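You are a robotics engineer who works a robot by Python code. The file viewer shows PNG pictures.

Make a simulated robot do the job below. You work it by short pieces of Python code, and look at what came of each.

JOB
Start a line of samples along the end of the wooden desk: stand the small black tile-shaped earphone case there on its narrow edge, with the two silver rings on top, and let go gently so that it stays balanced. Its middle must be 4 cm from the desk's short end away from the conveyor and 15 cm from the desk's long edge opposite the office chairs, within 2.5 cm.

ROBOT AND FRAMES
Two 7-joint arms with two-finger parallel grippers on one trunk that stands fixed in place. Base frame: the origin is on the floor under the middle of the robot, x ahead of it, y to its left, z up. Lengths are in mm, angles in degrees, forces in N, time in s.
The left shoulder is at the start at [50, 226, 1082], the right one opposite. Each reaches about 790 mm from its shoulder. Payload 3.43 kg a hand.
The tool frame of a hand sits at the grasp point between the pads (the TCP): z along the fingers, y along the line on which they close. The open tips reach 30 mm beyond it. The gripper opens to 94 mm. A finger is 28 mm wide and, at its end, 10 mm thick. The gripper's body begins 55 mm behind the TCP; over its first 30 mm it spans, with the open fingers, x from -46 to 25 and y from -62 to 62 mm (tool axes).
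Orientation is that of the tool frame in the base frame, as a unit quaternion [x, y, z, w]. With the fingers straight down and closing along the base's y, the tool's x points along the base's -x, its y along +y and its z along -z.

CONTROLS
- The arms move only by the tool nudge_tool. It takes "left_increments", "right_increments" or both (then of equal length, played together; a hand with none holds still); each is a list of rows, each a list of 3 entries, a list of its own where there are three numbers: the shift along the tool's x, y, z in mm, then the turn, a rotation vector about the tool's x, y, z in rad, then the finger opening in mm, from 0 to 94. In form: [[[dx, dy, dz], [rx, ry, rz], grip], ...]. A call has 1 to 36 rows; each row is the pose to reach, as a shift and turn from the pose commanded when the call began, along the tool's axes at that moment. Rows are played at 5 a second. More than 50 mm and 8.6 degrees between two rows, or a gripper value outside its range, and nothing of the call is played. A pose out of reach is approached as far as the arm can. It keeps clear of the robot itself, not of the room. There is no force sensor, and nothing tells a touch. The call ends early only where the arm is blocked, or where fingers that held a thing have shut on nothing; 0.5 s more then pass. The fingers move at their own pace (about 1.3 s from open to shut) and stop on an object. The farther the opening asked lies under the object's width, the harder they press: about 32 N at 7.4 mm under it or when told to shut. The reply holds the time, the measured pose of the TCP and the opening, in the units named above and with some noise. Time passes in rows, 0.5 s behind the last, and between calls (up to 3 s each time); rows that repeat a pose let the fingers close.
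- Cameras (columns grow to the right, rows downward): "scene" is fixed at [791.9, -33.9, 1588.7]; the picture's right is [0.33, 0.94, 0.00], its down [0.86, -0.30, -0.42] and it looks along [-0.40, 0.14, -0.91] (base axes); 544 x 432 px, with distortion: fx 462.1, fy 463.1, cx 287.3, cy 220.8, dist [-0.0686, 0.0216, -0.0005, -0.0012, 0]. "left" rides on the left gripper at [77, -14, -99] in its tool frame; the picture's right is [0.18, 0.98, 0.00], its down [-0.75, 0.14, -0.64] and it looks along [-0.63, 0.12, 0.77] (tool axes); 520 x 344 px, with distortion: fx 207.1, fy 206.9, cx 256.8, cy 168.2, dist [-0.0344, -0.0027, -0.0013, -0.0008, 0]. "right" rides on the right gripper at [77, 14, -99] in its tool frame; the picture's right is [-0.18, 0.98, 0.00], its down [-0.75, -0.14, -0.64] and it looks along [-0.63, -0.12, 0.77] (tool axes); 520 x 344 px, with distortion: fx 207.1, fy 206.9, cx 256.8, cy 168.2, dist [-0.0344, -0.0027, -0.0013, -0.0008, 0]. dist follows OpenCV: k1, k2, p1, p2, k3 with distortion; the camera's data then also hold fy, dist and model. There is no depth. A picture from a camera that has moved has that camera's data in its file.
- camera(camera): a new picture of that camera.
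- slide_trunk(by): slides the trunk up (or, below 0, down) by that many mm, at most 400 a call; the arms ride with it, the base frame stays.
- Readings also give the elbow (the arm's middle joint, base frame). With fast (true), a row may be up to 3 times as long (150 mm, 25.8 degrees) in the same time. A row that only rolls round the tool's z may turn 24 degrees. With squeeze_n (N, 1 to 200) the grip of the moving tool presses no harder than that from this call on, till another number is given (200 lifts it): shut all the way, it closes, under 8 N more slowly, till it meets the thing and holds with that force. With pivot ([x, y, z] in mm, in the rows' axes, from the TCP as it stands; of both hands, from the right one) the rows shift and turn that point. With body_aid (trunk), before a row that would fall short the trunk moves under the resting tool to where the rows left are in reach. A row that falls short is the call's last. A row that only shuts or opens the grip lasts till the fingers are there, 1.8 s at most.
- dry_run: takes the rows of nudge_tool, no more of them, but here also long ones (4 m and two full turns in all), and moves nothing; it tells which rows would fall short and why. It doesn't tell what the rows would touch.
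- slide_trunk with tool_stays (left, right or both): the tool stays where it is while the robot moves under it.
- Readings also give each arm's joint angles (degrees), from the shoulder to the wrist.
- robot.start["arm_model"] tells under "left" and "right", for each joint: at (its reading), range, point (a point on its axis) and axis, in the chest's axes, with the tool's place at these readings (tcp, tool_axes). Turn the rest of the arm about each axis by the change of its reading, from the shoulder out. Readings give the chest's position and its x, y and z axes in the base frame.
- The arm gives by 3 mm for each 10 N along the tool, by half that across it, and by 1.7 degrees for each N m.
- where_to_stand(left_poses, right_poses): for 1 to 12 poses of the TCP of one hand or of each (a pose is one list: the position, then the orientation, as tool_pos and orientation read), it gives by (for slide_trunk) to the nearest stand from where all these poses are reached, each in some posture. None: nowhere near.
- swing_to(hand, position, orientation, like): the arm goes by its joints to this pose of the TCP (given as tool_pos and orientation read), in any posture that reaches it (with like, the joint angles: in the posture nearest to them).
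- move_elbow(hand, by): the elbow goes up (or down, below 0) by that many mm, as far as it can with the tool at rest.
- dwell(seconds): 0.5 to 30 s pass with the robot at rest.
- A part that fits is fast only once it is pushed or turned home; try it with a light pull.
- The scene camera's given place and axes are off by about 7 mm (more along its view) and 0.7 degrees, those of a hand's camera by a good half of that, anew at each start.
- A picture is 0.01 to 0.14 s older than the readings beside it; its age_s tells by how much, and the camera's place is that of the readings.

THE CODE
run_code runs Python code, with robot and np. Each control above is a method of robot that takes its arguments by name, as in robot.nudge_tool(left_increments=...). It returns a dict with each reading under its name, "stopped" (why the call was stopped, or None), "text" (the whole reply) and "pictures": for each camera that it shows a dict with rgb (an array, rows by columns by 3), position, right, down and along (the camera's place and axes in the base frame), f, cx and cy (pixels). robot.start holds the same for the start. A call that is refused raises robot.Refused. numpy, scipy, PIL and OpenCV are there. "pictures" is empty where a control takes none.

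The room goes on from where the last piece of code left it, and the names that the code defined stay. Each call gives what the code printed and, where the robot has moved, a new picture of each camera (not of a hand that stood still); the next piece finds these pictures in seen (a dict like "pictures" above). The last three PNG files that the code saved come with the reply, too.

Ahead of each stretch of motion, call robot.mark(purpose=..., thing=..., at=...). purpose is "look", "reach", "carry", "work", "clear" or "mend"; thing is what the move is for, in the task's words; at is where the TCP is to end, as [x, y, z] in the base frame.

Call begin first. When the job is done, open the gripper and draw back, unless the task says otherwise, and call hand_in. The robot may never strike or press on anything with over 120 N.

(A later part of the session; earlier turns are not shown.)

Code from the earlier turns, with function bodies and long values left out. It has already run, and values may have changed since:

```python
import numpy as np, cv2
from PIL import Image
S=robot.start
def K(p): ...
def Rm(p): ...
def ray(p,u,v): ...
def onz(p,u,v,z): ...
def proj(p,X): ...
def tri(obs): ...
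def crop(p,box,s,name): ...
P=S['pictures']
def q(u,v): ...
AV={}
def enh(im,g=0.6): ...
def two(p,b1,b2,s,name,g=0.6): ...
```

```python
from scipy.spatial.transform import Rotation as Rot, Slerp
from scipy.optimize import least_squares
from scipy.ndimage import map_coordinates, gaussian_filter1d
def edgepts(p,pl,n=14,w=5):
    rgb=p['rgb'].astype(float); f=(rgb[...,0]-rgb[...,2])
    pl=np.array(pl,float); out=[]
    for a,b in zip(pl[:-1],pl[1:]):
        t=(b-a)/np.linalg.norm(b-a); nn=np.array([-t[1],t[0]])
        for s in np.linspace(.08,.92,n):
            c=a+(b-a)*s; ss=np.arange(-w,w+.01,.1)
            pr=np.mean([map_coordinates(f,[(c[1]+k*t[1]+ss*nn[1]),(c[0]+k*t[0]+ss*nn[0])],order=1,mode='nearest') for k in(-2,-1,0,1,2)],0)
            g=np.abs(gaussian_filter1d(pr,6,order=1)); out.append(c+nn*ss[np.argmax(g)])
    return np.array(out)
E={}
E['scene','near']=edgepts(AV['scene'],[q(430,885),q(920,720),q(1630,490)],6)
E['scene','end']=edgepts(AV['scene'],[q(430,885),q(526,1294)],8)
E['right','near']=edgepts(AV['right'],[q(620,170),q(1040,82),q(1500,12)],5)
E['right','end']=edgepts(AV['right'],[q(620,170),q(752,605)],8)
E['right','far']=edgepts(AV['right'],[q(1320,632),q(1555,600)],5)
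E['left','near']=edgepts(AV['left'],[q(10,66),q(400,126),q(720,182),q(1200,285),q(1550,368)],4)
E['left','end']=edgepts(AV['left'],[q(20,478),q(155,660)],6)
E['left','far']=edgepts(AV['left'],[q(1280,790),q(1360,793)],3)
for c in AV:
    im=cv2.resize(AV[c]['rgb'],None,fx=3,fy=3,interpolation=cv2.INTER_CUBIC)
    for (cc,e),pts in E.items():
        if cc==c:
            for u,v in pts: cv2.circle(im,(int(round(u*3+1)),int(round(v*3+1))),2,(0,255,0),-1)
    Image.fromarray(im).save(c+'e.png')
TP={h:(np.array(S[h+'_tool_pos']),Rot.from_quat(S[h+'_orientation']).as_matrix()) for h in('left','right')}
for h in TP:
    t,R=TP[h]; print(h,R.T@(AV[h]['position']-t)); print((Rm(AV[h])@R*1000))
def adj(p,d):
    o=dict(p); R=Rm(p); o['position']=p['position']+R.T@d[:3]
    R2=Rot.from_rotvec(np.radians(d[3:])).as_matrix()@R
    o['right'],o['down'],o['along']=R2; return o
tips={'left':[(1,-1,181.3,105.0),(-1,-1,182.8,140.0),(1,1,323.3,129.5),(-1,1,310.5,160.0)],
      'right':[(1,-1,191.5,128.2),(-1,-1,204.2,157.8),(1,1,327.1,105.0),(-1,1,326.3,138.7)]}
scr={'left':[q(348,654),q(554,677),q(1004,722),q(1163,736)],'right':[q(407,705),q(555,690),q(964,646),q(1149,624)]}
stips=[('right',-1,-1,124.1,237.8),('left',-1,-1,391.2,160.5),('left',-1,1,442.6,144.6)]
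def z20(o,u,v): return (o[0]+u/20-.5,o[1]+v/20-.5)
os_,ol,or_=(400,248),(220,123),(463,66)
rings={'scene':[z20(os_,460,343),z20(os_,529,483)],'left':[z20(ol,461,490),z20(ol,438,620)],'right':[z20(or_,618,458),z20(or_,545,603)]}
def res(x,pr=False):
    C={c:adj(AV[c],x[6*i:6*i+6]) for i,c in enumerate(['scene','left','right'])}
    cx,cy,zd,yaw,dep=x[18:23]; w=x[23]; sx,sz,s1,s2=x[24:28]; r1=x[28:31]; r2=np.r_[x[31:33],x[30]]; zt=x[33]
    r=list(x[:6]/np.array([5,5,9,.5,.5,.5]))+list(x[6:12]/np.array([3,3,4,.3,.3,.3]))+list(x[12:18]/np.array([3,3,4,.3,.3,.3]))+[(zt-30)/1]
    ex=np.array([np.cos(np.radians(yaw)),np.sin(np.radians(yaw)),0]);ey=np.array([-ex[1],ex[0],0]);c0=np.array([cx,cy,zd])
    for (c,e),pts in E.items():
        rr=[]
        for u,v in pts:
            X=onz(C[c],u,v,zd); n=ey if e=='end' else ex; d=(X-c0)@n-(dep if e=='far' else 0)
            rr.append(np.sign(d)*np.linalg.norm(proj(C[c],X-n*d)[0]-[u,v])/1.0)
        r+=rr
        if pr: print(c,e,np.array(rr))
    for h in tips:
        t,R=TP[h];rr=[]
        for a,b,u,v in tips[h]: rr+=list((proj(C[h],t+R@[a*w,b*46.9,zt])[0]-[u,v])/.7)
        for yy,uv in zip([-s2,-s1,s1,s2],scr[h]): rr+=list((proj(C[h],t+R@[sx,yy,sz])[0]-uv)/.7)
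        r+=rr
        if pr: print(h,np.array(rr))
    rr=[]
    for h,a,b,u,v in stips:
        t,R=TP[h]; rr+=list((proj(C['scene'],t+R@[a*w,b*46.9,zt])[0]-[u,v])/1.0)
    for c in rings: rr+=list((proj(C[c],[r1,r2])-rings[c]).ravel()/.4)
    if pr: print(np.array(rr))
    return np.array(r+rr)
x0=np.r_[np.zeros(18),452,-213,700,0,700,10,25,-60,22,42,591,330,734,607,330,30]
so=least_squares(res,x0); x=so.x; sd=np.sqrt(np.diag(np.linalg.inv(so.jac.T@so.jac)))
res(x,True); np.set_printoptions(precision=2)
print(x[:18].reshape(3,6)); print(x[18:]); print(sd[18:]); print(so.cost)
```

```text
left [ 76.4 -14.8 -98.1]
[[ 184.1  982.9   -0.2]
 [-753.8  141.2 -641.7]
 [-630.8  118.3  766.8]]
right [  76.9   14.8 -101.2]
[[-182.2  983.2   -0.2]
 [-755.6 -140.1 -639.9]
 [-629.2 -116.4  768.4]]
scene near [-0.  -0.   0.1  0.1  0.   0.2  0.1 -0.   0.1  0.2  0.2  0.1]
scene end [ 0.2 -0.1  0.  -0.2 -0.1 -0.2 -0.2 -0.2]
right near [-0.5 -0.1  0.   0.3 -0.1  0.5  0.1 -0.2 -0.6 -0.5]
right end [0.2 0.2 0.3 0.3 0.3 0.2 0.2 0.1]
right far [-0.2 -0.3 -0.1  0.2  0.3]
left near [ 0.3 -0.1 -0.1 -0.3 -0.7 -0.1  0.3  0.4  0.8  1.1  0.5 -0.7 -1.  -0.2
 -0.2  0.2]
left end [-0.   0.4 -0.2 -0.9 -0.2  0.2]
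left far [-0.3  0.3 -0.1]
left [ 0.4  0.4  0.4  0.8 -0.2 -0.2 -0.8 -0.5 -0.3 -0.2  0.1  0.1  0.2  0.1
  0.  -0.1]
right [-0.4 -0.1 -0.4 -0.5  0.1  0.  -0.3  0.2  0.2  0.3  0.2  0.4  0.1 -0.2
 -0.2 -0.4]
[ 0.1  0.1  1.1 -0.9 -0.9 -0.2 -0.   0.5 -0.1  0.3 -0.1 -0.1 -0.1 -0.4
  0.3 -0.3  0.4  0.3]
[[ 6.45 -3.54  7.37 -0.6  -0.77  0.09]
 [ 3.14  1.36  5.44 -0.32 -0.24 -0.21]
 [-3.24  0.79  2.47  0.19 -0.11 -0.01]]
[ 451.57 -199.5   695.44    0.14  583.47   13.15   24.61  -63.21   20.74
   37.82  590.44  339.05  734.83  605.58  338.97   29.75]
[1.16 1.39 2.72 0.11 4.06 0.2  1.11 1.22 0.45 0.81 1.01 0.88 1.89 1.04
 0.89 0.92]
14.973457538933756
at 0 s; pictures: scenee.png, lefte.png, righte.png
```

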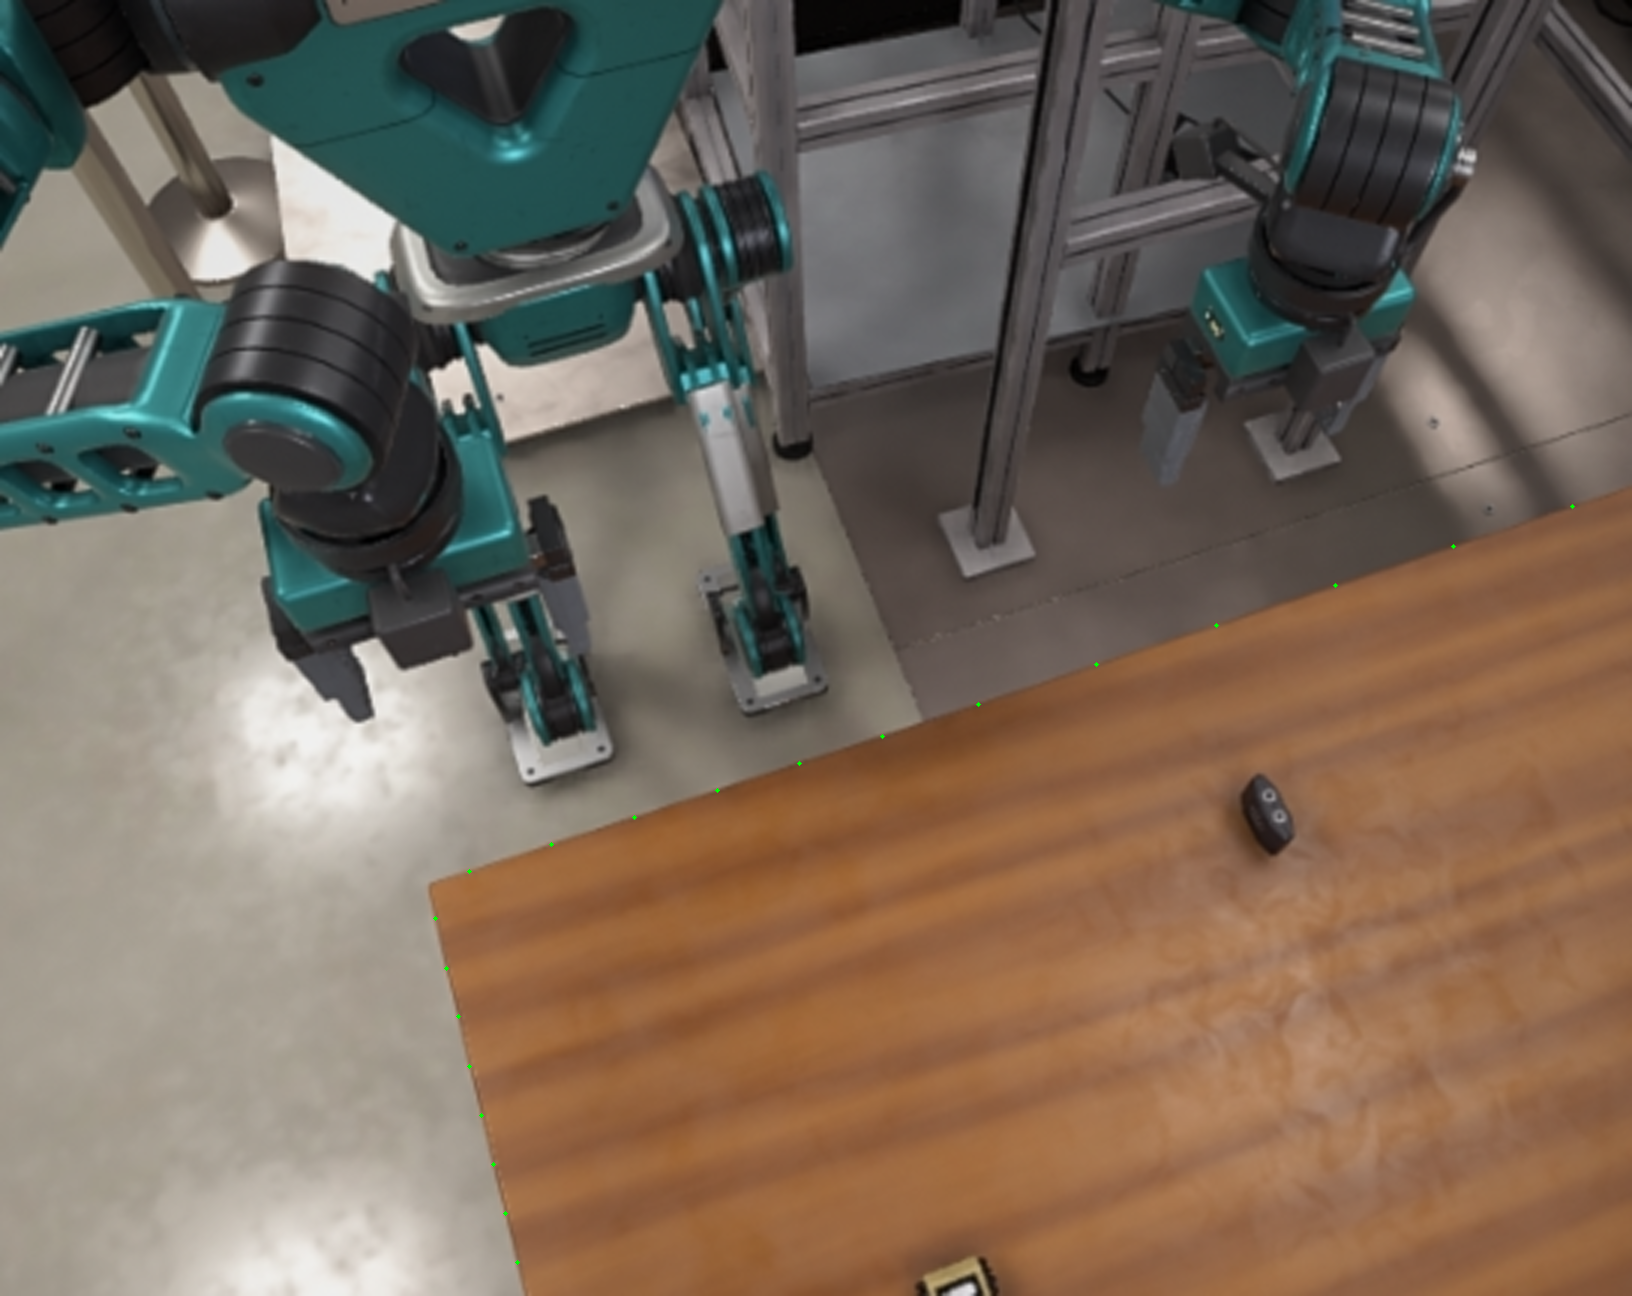

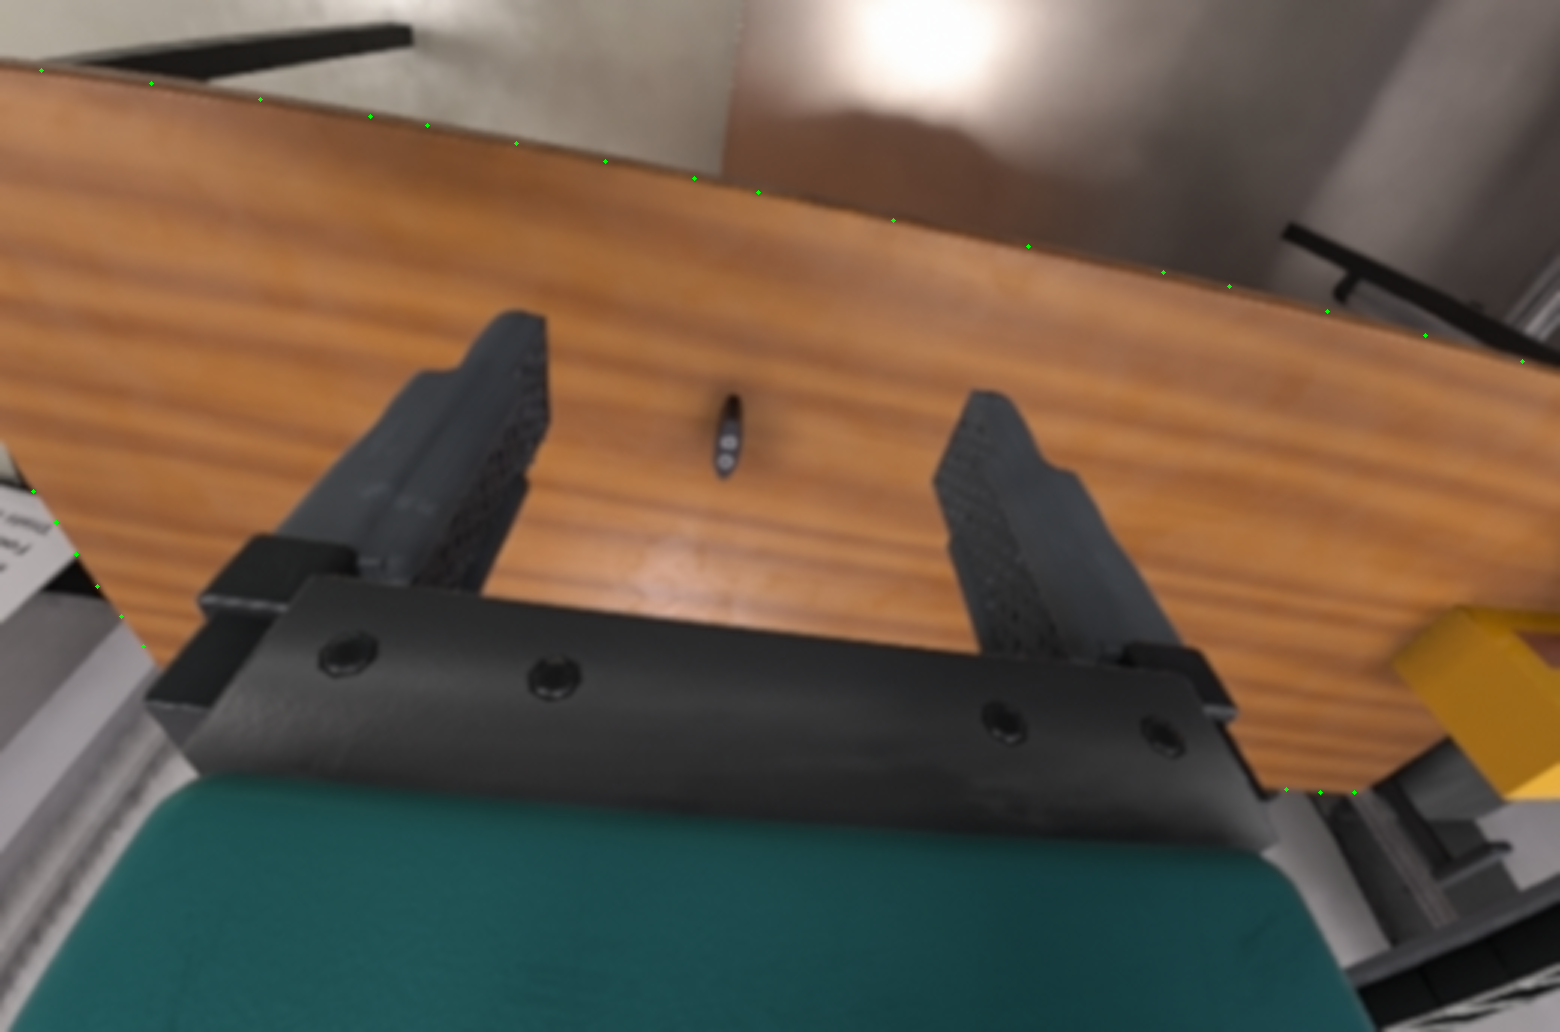

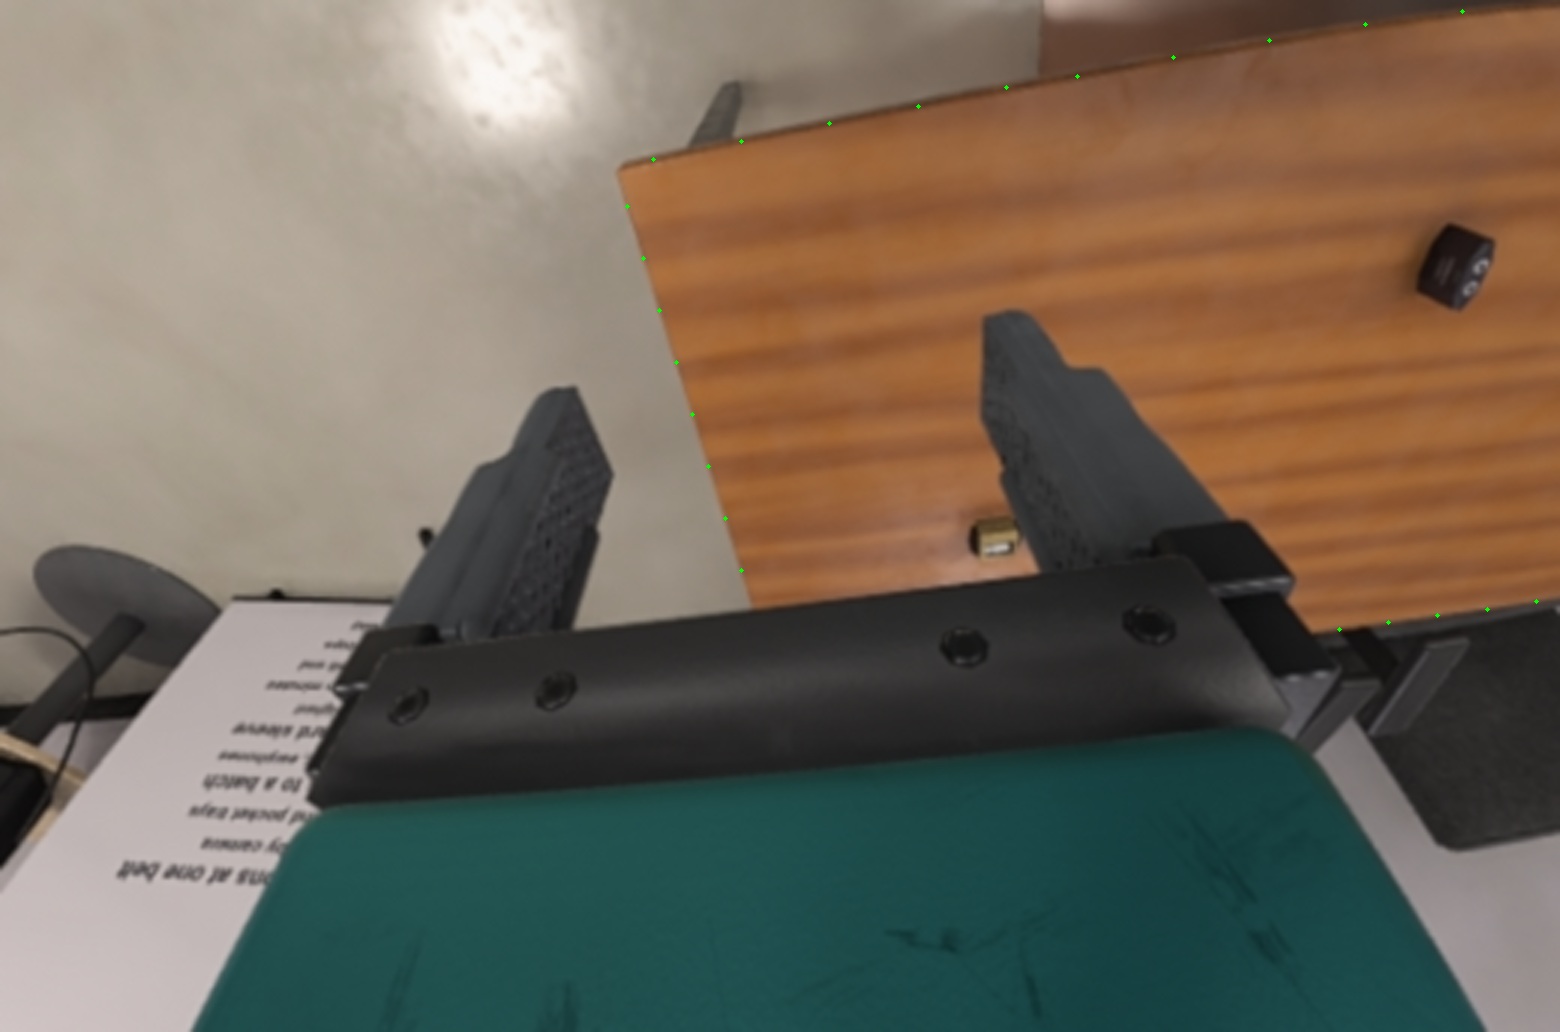

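```python
DX={c:x[6*i:6*i+6].copy() for i,c in enumerate(['scene','left','right'])}
C={c:adj(AV[c],DX[c]) for c in AV}
# case dims
def ony(p,u,v,y):
    o,d=ray(p,u,v); return o+d*(y-o[1])/d[1]
for n,uv in dict(nb=(400,158),nt=(712,280),ft=(465,765),fb=(182,615)).items(): print(n,ony(C['right'],*z20(or_,*uv),339))
for n,uv in dict(nt=(390,195),ft=(605,640),fb=(490,745)).items(): print(n,ony(C['scene'],*z20(os_,*uv),339), onz(C['scene'],*z20(os_,*uv),734.5))
print([onz(C['left'],*z20(ol,*uv),734.5) for uv in[(358,540),(545,560),(420,745)]], onz(C['left'],*z20(ol,490,160),695.4))
print('gold',onz(C['right'],*q(995,538),710))
def ori(pitch,yaw):
    return Rot.from_euler('z',yaw,degrees=True)*Rot.from_euler('y',-pitch,degrees=True)*Rot.from_quat([0,1,0,0])
print(ori(30,0).as_matrix())
for pit in (0,15,20,25,30,35,40,45):
    o1=ori(pit,0);o2=ori(pit,-35)
    p1=np.array([598,339,720])-o1.apply([0,0,15]);p2=np.array([601.5,-159.2,720])-o2.apply([0,0,15])
    r=robot.where_to_stand(left_poses=[list(p1)+list(o1.as_quat()),list(p2)+list(o2.as_quat())])
    print(pit,r['text'])
```

```text
nb [573.25 339.   698.36]
nt [573.11 339.   735.71]
ft [622.83 339.   734.22]
fb [622.43 339.   696.07]
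nt [574.11 339.   736.48] [573.61 339.85 734.5 ]
ft [622.33 339.   734.81] [622.27 339.13 734.5 ]
fb [620.93 339.   697.21] [627.96 323.66 734.5 ]
[array([598.24, 330.22, 734.5 ]), array([597.31, 348.27, 734.5 ]), array([621.75, 339.43, 734.5 ])] [577.07 338.27 695.4 ]
gold [798.88  40.18 710.  ]
[[-0.87  0.    0.5 ]
 [ 0.    1.    0.  ]
 [-0.5   0.   -0.87]]
0 by: None
15 by: None
20 by: None
25 by: None
30 by: None
35 by: None
40 by: None
45 by: None
at 0 s; pictures: scene
```

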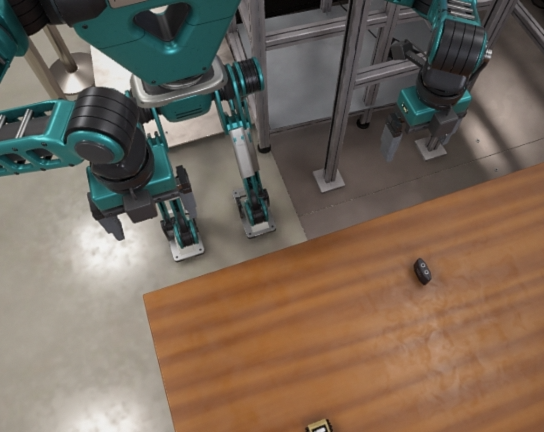

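```python
def pose(c,pit,yaw,back=15,roll=0):
    o=ori(pit,yaw)*Rot.from_euler('z',roll,degrees=True); return list(np.array(c)-o.apply([0,0,back]))+list(o.as_quat())
A=[598,339,720];B=[601.5,-159.2,720]
for pit in (0,15,30,45,60):
    print('L pick',pit,robot.where_to_stand(left_poses=[pose(A,pit,0)])['text'],'| R place',robot.where_to_stand(right_poses=[pose(B,pit,0)])['text'])
for pit in (35,45,55,65,75):
    print('L place',pit,[(yaw,roll,robot.where_to_stand(left_poses=[pose(B,pit,yaw,15,roll)])['by']) for yaw in(-35,-50,-65) for roll in (0,180)])
AM=S['arm_model']
def fk(h,qd,chest=(0.9,0.4,1082.5)):
    m=AM[h];R=np.eye(3);t=np.zeros(3);pts=[]
    for i in range(7):
        p=np.array(m['point'][i]);a=np.array(m['axis'][i]);a=a/np.linalg.norm(a)
        pts.append(R@p+t+chest)
        Ri=Rot.from_rotvec(a*np.radians(qd[i]-m['at'][i])).as_matrix()
        t=t+R@(p-Ri@p);R=R@Ri
    return R@np.array(m['tcp'])+t+chest,R@np.array(m['tool_axes']).T,np.array(pts)
def ik(h,ps,dz,q0=None):
    m=AM[h];rg=np.array(m['range']);Rt=Rot.from_quat(ps[3:]).as_matrix()
    q0=np.clip(m['at'] if q0 is None else q0,rg[:,0]+1,rg[:,1]-1)
    def f(qd):
        t,R,_=fk(h,qd,(0.9,0.4,1082.5+dz)); return np.r_[t-ps[:3],300*Rot.from_matrix(R@Rt.T).as_rotvec(),(qd-q0)*.002]
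    s=least_squares(f,q0,bounds=(rg[:,0],rg[:,1])); return s.x,np.linalg.norm(s.fun[:6])
for pit in(30,40,50,60):
    for yaw in(-35,-50,-65):
        qq,e=ik('left',pose(B,pit,yaw),-110); print(pit,yaw,qq.round(),round(e,1),fk('left',qq,(0,0,972))[2][3].round())
```

```text
L pick 0 by: -100.0 | R place by: -100.0
L pick 15 by: -100.0 | R place by: -100.0
L pick 30 by: -100.0 | R place by: -100.0
L pick 45 by: 0.0 | R place by: 0.0
L pick 60 by: 0.0 | R place by: 0.0
L place 35 [(-35, 0, None), (-35, 180, None), (-50, 0, None), (-50, 180, None), (-65, 0, None), (-65, 180, None)]
L place 45 [(-35, 0, None), (-35, 180, None), (-50, 0, None), (-50, 180, None), (-65, 0, -100.0), (-65, 180, -100.0)]
L place 55 [(-35, 0, -100.0), (-35, 180, -100.0), (-50, 0, -100.0), (-50, 180, -100.0), (-65, 0, -100.0), (-65, 180, -100.0)]
L place 65 [(-35, 0, -100.0), (-35, 180, -100.0), (-50, 0, -100.0), (-50, 180, -100.0), (-65, 0, -100.0), (-65, 180, -100.0)]
L place 75 [(-35, 0, -100.0), (-35, 180, -100.0), (-50, 0, -100.0), (-50, 180, -100.0), (-65, 0, -100.0), (-65, 180, -100.0)]
30 -35 [ 74. -16. -73.  41.  53. -63.  21.] 0.0 [328. 125. 898.]
30 -50 [ 74. -15. -69.  38.  61. -62.  -1.] 0.0 [329. 130. 897.]
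30 -65 [ 75. -18. -64.  27.  69. -63. -26.] 0.0 [326. 116. 906.]
40 -35 [ 69.  -9. -74.  55.  43. -57.  30.] 0.0 [330. 161. 870.]
40 -50 [ 68.  -7. -70.  52.  56. -54.   5.] 0.0 [331. 170. 868.]
40 -65 [ 69.  -9. -64.  44.  69. -56. -23.] 0.0 [330. 161. 871.]
50 -35 [ 64.  -4. -73.  64.  30. -51.  37.] 0.0 [323. 184. 843.]
50 -50 [ 63.  -2. -69.  61.  49. -44.   9.] 0.0 [324. 197. 842.]
50 -65 [ 63.  -4. -62.  52.  69. -47. -25.] 0.0 [323. 188. 843.]
60 -35 [ 57.  -2. -71.  69.  16. -44.  43.] 0.0 [308. 197. 813.]
60 -50 [ 58.   1. -68.  65.  42. -34.  12.] 0.0 [311. 213. 816.]
60 -65 [ 57.  -1. -58.  56.  72. -38. -32.] 0.0 [311. 203. 816.]
at 0 s; pictures: scene
```

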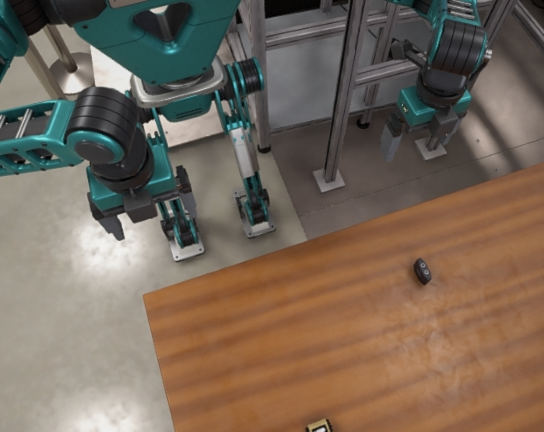

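```python
RP=[400,-330,950,0,1,0,0]
for pit in (25,30,35,40,45,50):
    print('L place',pit,[(yaw,robot.where_to_stand(left_poses=[pose(B,pit,yaw,15)],right_poses=[RP])['by']) for yaw in(-25,-35,-45,-55)])
def rel(p0,R0,p,R,g):
    return [list(map(float,R0.inv().apply(np.array(p)-p0))),list(map(float,(R0.inv()*R).as_rotvec())),float(g)]
L0=(np.array(S['left_tool_pos']),Rot.from_quat(S['left_orientation']));R0=(np.array(S['right_tool_pos']),Rot.from_quat(S['right_orientation']))
for pit in (30,35,40,45):
    a=pose(np.add(A,[0,0,105]),pit,0);b=pose(np.add(B,[0,0,105]),pit,-38)
    r=robot.dry_run(left_increments=[rel(*L0,a[:3],Rot.from_quat(a[3:]),50),rel(*L0,b[:3],Rot.from_quat(b[3:]),50)],right_increments=[rel(*R0,[400,-330,1050],R0[1],94)]*2)
    print(pit,r['text'])
```

```text
L place 25 [(-25, None), (-35, None), (-45, None), (-55, None)]
L place 30 [(-25, None), (-35, None), (-45, None), (-55, None)]
L place 35 [(-25, None), (-35, None), (-45, None), (-55, None)]
L place 40 [(-25, None), (-35, None), (-45, None), (-55, -100.0)]
L place 45 [(-25, None), (-35, None), (-45, None), (-55, -100.0)]
L place 50 [(-25, -100.0), (-35, -100.0), (-45, -100.0), (-55, -100.0)]
30 every row is in reach
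35 every row is in reach
40 every row is in reach
45 every row is in reach
at 0 s; pictures: scene
```

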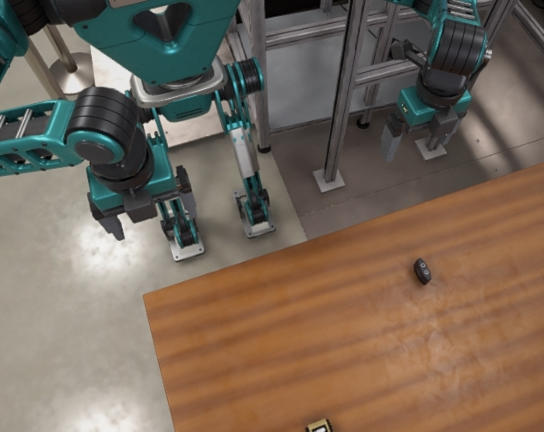

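```python
def cur(r,h): return np.array(r[h+'_tool_pos'],float),Rot.from_quat(r[h+'_orientation'])
def sm(s): return s*s*(3-2*s)
def line(p0,R0,p1,R1,g0,g1,n):
    sl=Slerp([0,1],Rot.concatenate([R0,R1]))
    return [rel(p0,R0,p0+(np.array(p1)-p0)*sm(s),sl(sm(s)),g0+(g1-g0)*sm(s)) for s in np.arange(1,n+1)/n]
Rg=ori(40,0); G=np.array([589,339,735.])
PRE=G-Rg.apply([0,0,60])
robot.mark(purpose='reach',thing='black earphone case',at=list(map(float,G)))
r=robot.slide_trunk(by=-100); print(r['text'])
lr=line(*cur(r,'left'),PRE,Rg,94,50,9)
rr=line(*cur(r,'right'),[490,-345,920],ori(0,0),94,94,9)
d=robot.dry_run(left_increments=lr,right_increments=rr); print(d['text'])
if 'every row' in d['text']:
    r=robot.nudge_tool(left_increments=lr,right_increments=rr); print(r['text'],r['stopped'])
print(PRE,Rg.as_quat())
```

```text
clock: 1.8
left_tool_pos: [441.9, 335.0, 869.0]
left_orientation: [0.0, 1.0, 0.0, 0.0]
left_opening: 93.7
left_joint angles: [69.8, 58.5, -48.5, 100.3, 83.3, -115.3, 36.6]
left_elbow: [215.5, 477.2, 934.9]
right_tool_pos: [460.9, -100.2, 919.8]
right_orientation: [0.001, 1.0, 0.001, 0.0]
right_opening: 93.7
right_joint angles: [94.5, 26.5, -72.4, 90.7, -85.4, 109.5, -114.3]
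right_elbow: [327.6, -346.5, 1010.6]
trunk travel left (down, up): [-10.0, 257.0]
chest position: [0.6, 0.3, 983.4]
chest axes: [[1.0, 0.0, 0.0], [0.0, 1.0, 0.0], [0.0, 0.0, 1.0]]
every row is in reach
clock: 4.1
left_tool_pos: [550.0, 337.1, 781.6]
left_orientation: [0.0, 0.94, -0.002, 0.342]
left_opening: 51.5
left_joint angles: [54.8, 64.0, -56.1, 104.4, 51.6, -62.8, 40.4]
left_elbow: [178.7, 492.1, 908.1]
right_tool_pos: [491.0, -345.9, 920.6]
right_orientation: [0.001, 1.0, 0.001, 0.0]
right_opening: 93.7
right_joint angles: [101.3, 55.2, -82.6, 82.8, -85.4, 107.3, -151.2]
right_elbow: [235.3, -462.6, 1023.4]
left joints allow a turn about the tool's z of: [220.0, -210.0]
right joints allow a turn about the tool's z of: [320.0, -20.0]
trunk travel left (down, up): [-10.0, 257.0]
chest position: [0.6, 0.3, 983.1]
chest axes: [[1.0, 0.0, 0.0], [0.0, 1.0, 0.0], [0.0, 0.0, 1.0]] None
[550.43 339.   780.96] [0.   0.94 0.   0.34]
at 4 s; pictures: scene, right, left
```

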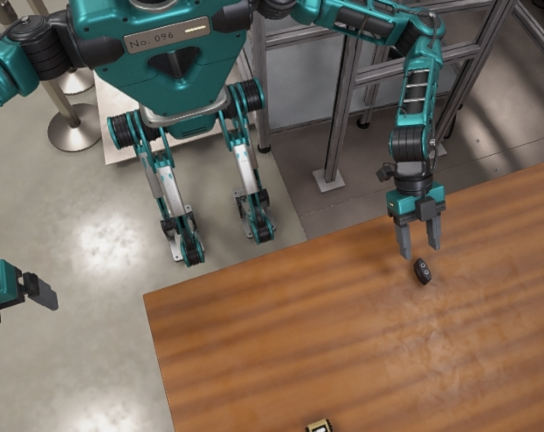

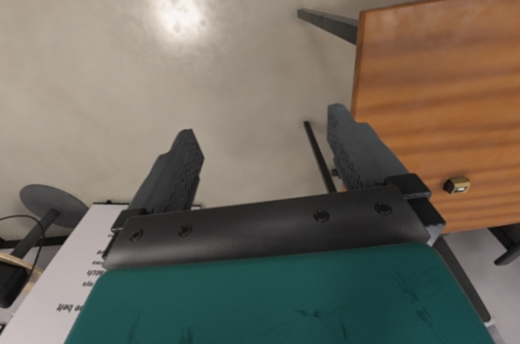

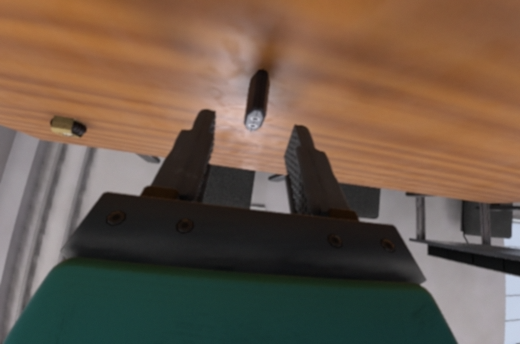

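```python
def grab(c,n=6):
    rs=[robot.camera(camera=c) for i in range(n)]; fr=[k['pictures'][c] for k in rs]
    a=dict(fr[0]); a['rgb']=np.mean([f['rgb'] for f in fr],0).round().astype(np.uint8)
    return adj(a,DX[c]),rs[-1]
def casewire(c,yaw,zb,H=38.5,L=49,T=17.5):
    s=np.linspace(-1,1,13); w=T/2*(1-.8*s*s)
    o=np.r_[np.c_[s*L/2,w],np.c_[s[::-1]*L/2,-w]]; o=np.r_[o,o[:1]]
    cs,sn=np.cos(np.radians(yaw)),np.sin(np.radians(yaw)); o=o@np.array([[cs,sn],[-sn,cs]])+c
    return [np.c_[o,np.full(len(o),z)] for z in(zb,zb+H)]
def over(p,box,s,wires,name,g=.7):
    im0=np.array(enh(crop(p,box,s,None),g)); im=im0.copy()
    for w in wires:
        uv=(proj(p,w)-box[:2]+.5)*s
        cv2.polylines(im,[uv.round().astype(np.int32)],False,(0,255,0),1,cv2.LINE_AA)
    Image.fromarray(im).save(name)
def fing(r,h):
    t,R=cur(r,h);g=r[h+'_opening']/2
    return [t+R.apply([[13.2,s*g,0],[13.2,s*g,29.8],[-13.2,s*g,29.8],[-13.2,s*g,0]]) for s in(-1,1)]
pl,rl=grab('left');ps,_=grab('scene');pr_,_=grab('right')
print(rl['text']); print(pl['position'])
over(pl,(195,55,315,160),10,casewire([598,339],0,696)+fing(r,'left'),'a.png')
over(ps,(380,205,460,295),12,casewire([598,339],0,696)+fing(r,'left'),'b.png')
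enh(crop(pl,(0,0,520,344),3,None),.7).save('c.png')
```

```text
taken
[432.8  327.82 807.26]
at 4 s; pictures: a.png, b.png, c.png
```

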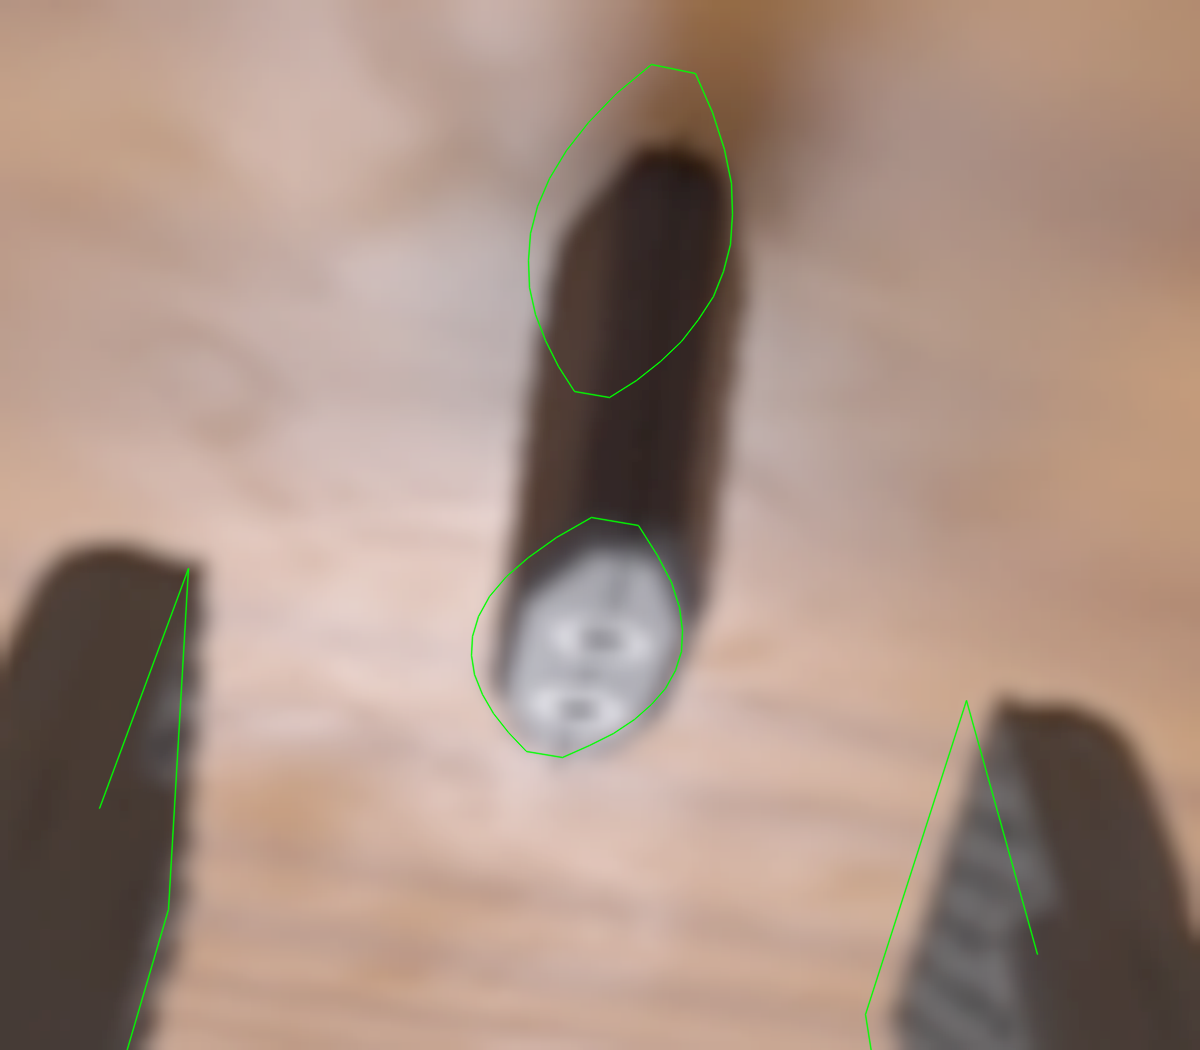

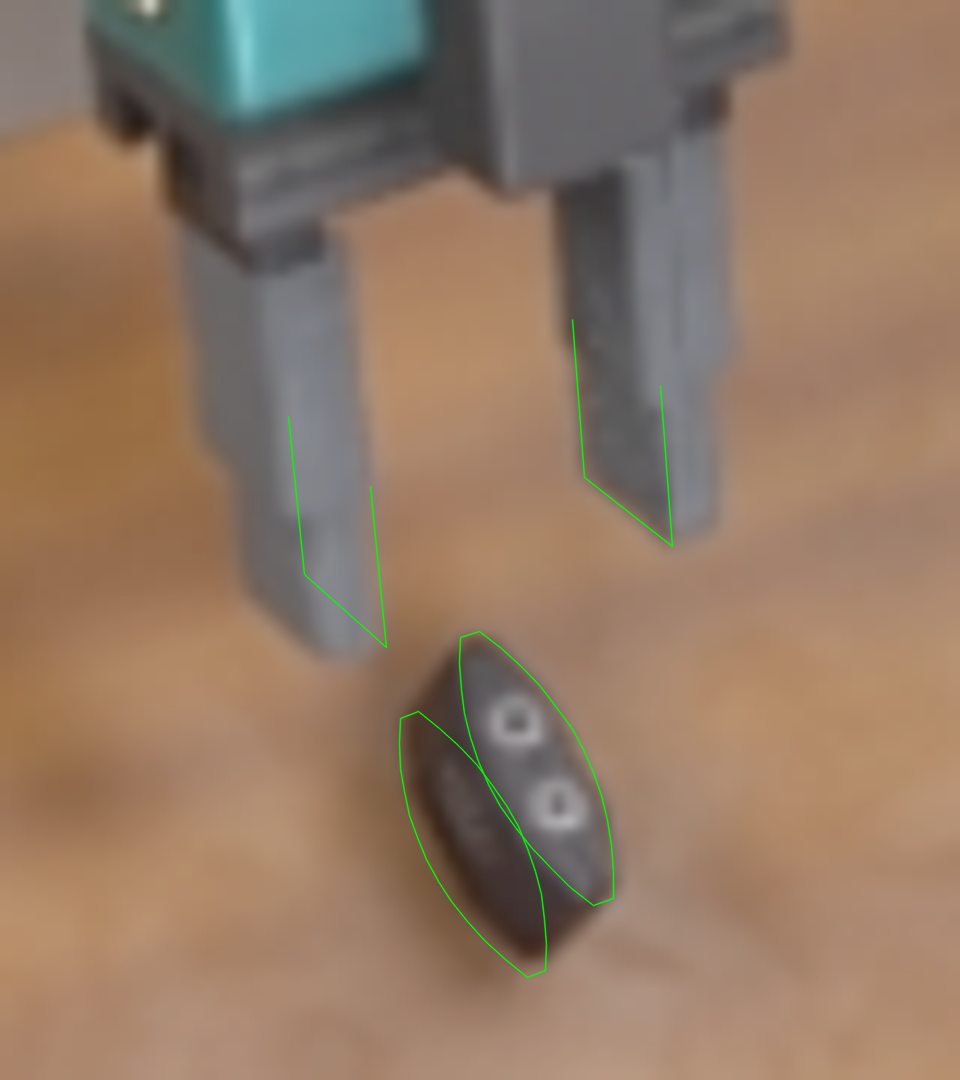

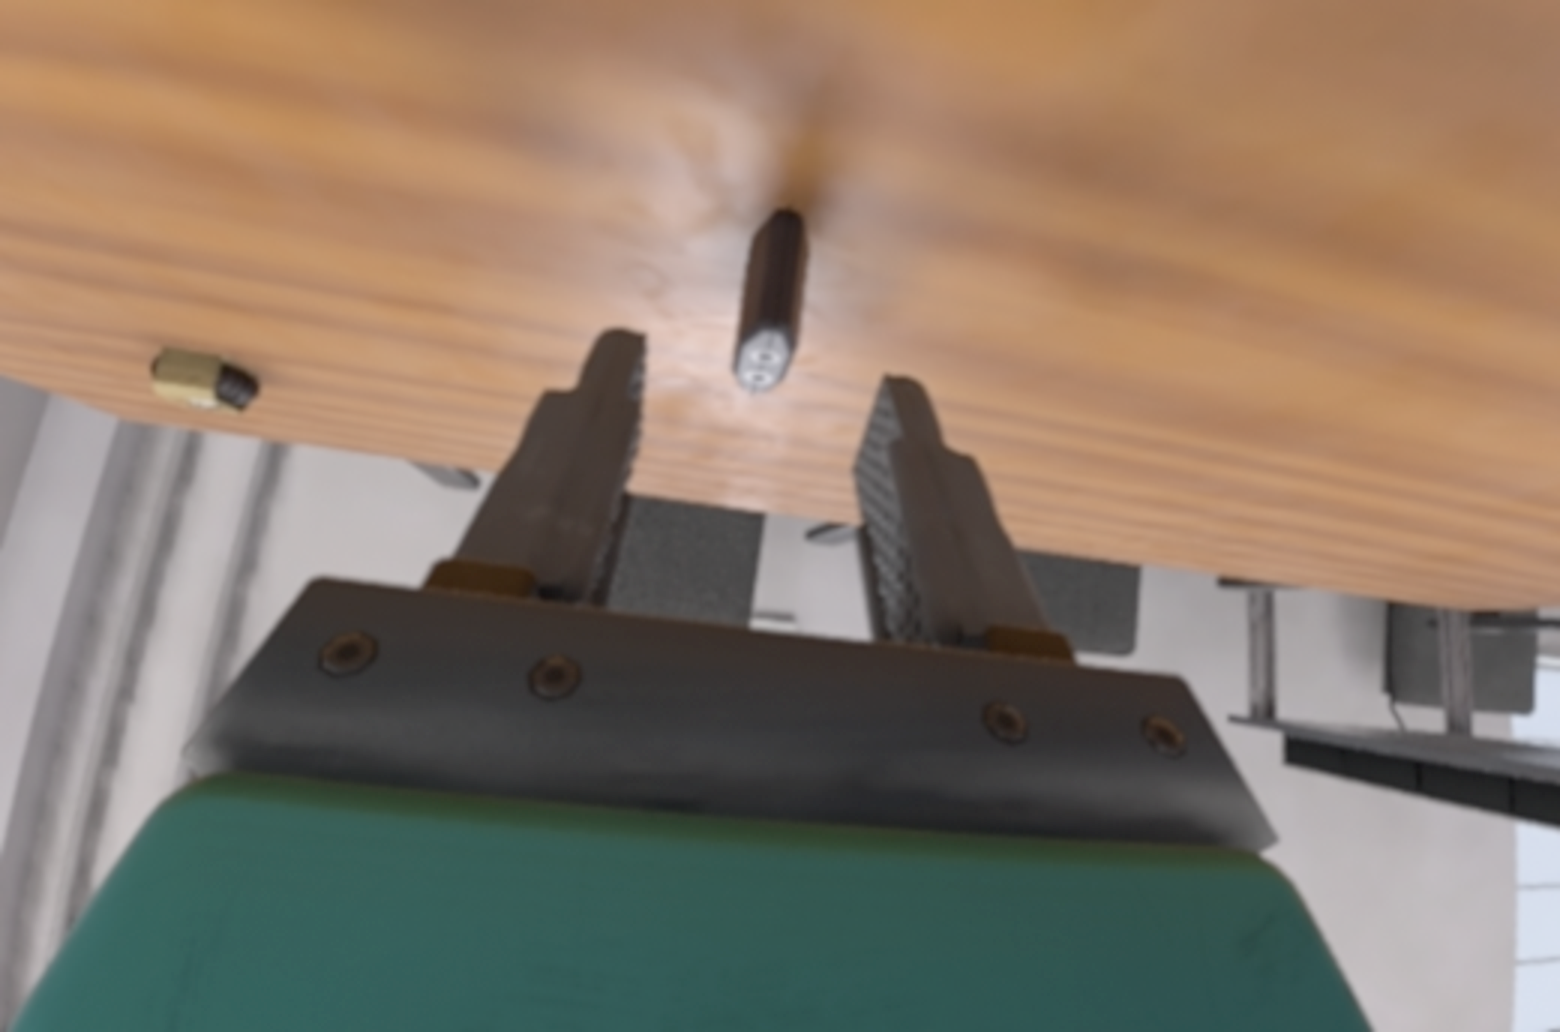

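```python
def graw(c,n=6):
    fr=[robot.camera(camera=c)['pictures'][c] for i in range(n)]
    a=dict(fr[0]); a['rgb']=np.mean([f['rgb'] for f in fr],0).round().astype(np.uint8); return a
V={'scene':AV['scene'],'left':AV['left'],'right':AV['right'],'left1':graw('left'),'right1':graw('right')}
r1=r
for h in('left','right'):
    t,R=cur(r,h); print(h,R.inv().apply(V[h+'1']['position']-t), V[h+'1']['position'], seen[h]['position'], r['pictures'].get(h,{}).get('position'))
E2=dict(E)
E2['right1','end']=edgepts(V['right1'],[(365,14),(356,118)],8,4)
E2['right1','near']=edgepts(V['right1'],[(366,13),(430,2)],4,3)
E2['right1','far']=edgepts(V['right1'],[(446,232),(518,223)],5,4)
E2['left1','far']=np.r_[edgepts(V['left1'],[q(130,422),q(480,470)],4,4),edgepts(V['left1'],[q(640,495),q(850,523)],3,4),edgepts(V['left1'],[q(1030,550),q(1480,606)],4,4)]
over(adj(V['right1'],DX['right']),(340,0,520,240),5,[np.array([[1035,300,695.4],[1035,-198,695.4],[451.6,-199.5,695.4],[451.4,-100,695.4]])],'a.png')
crop(V['left1'],(40,105,100,145),15,'b.png')
print(E2['right1','end'],E2['right1','near'])
def z10(u,v): return (195+u/10-.5,55+v/10-.5)
rings2=dict(rings);rings2['left1']=[z10(600,639),z10(578,710)]
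foot={'left1':z10(672,143),'left':z20(ol,490,160)}
def res2(x,pr=False):
    D={c:x[6*i:6*i+6] for i,c in enumerate(['scene','left','right'])}
    C={c:adj(V[c],D[c.rstrip('1')]) for c in V}
    for i,c in enumerate(['left','right','left1','right1']): C[c]=adj(C[c],x[36+6*i:42+6*i])
    cx,cy,zd,yaw,dep=x[18:23]; w=x[23]; sx,sz,s1,s2=x[24:28]; ra=x[28:31]; rb=np.r_[x[31:33],x[30]]; zt=x[33]; ft=np.r_[x[34:36],zd]
    r=list(x[:6]/np.array([5,5,9,.5,.5,.5]))+list(x[6:12]/np.array([3,3,4,.3,.3,.3]))+list(x[12:18]/np.array([3,3,4,.3,.3,.3]))+[(zt-30)/1]+list(x[36:60]/np.tile([.6,.6,.6,.08,.08,.08],4))
    ex=np.array([np.cos(np.radians(yaw)),np.sin(np.radians(yaw)),0]);ey=np.array([-ex[1],ex[0],0]);c0=np.array([cx,cy,zd])
    for (c,e),pts in E2.items():
        rr=[]
        for u,v in pts:
            n,t=(ey,ex) if e=='end' else (ex,ey); o,d=ray(C[c],u,v); N=np.cross(c0+ex*(dep if e=='far' else 0)-o,t); rr.append(N@d/np.linalg.norm(N)*C[c]['f'])
        r+=rr
        if pr: print(c,e,np.array(rr))
    for h in tips:
        t,R=TP[h];rr=[]
        for a,b,u,v in tips[h]: rr+=list((proj(C[h],t+R@[a*w,b*46.9,zt])[0]-[u,v])/.7)
        for yy,uv in zip([-s2,-s1,s1,s2],scr[h]): rr+=list((proj(C[h],t+R@[sx,yy,sz])[0]-uv)/.7)
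        r+=rr
        if pr: print(h,np.array(rr))
    rr=[]
    for h,a,b,u,v in stips:
        t,R=TP[h]; rr+=list((proj(C['scene'],t+R@[a*w,b*46.9,zt])[0]-[u,v])/1.0)
    t,R=cur(r1,'left')
    rr+=list((proj(C['scene'],t+R.apply([[-w,-25.7,zt],[-w,25.7,zt],[w,25.7,zt]]))-(np.array([[378,650],[672,546],[583,480]])/12-.5+[380,205])).ravel()/.7)
    rr+=list((proj(C['left1'],t+R.apply([[w,-25.7,zt],[w,25.7,zt]]))-[z10(207,562),z10(997,695)]).ravel()/1.5)
    for c in rings2: rr+=list((proj(C[c],[ra,rb])-rings2[c]).ravel()/.4)
    for c in foot: rr+=list((proj(C[c],ft)[0]-foot[c])/.7)
    rr.append((ft[0]-((ra[0]+rb[0])/2-23.5))/1)
    if pr: print(np.array(rr))
    return np.array(r+rr)
so=least_squares(res2,np.r_[x[:34],575,339,np.zeros(24)]); x2=so.x; sd=np.sqrt(np.diag(np.linalg.inv(so.jac.T@so.jac)))
res2(x2,True);print(x2[:18].reshape(3,6)); print(x2[18:36]); print(sd[18:36]); print(x2[36:].reshape(4,6),so.cost)
```

```text
left [ 77.21 -13.46 -98.23] [427.7 323.9 807.3] [427.7 323.9 807.3] None
right [  76.43   14.05 -100.57] [ 414.6 -331.9 1021.2] [ 414.6 -331.9 1021.2] None
[[362.89  22.2 ]
 [362.3   34.72]
 [361.02  47.19]
 [359.45  59.62]
 [358.76  72.14]
 [357.19  84.57]
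 [355.41  96.99]
 [354.03 109.45]] [[370.8   10.25]
 [388.7    7.07]
 [406.62   3.99]
 [424.56   1.01]]
scene near [0.03 0.02 0.22 0.23 0.17 0.32 0.29 0.21 0.35 0.43 0.43 0.37]
scene end [-0.21  0.02 -0.09  0.09  0.03  0.16  0.14  0.13]
right near [-0.71 -0.37 -0.24 -0.02 -0.25  0.15 -0.07 -0.26 -0.42 -0.31]
right end [-0.66 -0.66 -0.65 -0.62 -0.59 -0.44 -0.38 -0.2 ]
right far [-0.23 -0.24 -0.14  0.01  0.04]
left near [-0.06 -0.25 -0.23 -0.41 -0.68 -0.25  0.08  0.13  0.52  0.79  0.26 -0.58
 -0.72 -0.17 -0.1   0.09]
left end [-0.3  -0.41 -0.16  0.15 -0.08 -0.17]
left far [-0.28 -0.04 -0.2 ]
right1 end [0.74 0.3  0.32 0.55 0.06 0.25 0.57 0.55]
right1 near [0.11 0.17 0.21 0.21]
right1 far [-0.13 -0.02  0.01  0.28  0.26]
left1 far [ 0.26 -0.04 -0.27  0.1   0.51  0.62  0.63  0.03 -0.47 -0.33 -0.03]
left [ 0.74  0.14  0.74  0.78 -0.23 -0.29 -1.   -0.44 -0.26 -0.36  0.13  0.02
  0.21  0.22  0.03  0.17]
right [-0.27 -0.31 -0.15 -0.52 -0.11 -0.08 -0.57  0.29  0.23  0.3   0.22  0.37
  0.07 -0.21 -0.27 -0.4 ]
[ 0.56  0.05  0.9  -0.66 -1.13  0.17  0.58 -0.5  -0.5  -0.03 -0.32 -0.44
  0.26  0.9  -0.95  0.81  0.13  0.91  0.26  0.81  0.12 -0.22  0.26 -0.38
  0.24 -0.41  0.32  0.31 -0.15  0.34 -0.16 -0.21  0.1  -1.17  0.33  0.13
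  1.32]
[[ 7.25 -2.98  4.98 -0.67 -0.71  0.1 ]
 [ 2.64  1.18  4.35 -0.15 -0.17 -0.13]
 [-2.67  0.65  1.17  0.34 -0.22 -0.03]]
[ 452.67 -199.73  699.52    0.22  583.45   13.26   25.05  -64.02   20.76
   37.87  590.86  339.08  736.27  606.17  339.11   29.15  576.34  338.5 ]
[1.   0.83 1.15 0.1  3.97 0.19 1.04 1.1  0.45 0.8  0.77 0.5  0.87 0.8
 0.53 0.78 1.   0.68]
[[ 0.6   0.15  0.19  0.03 -0.03 -0.  ]
 [-0.7   0.09  0.37  0.05  0.05  0.01]
 [-0.49 -0.11 -0.09 -0.04  0.02 -0.01]
 [ 0.59 -0.07 -0.34 -0.02 -0.07 -0.02]] 24.36912557017126
at 4 s; pictures: a.png, b.png
```

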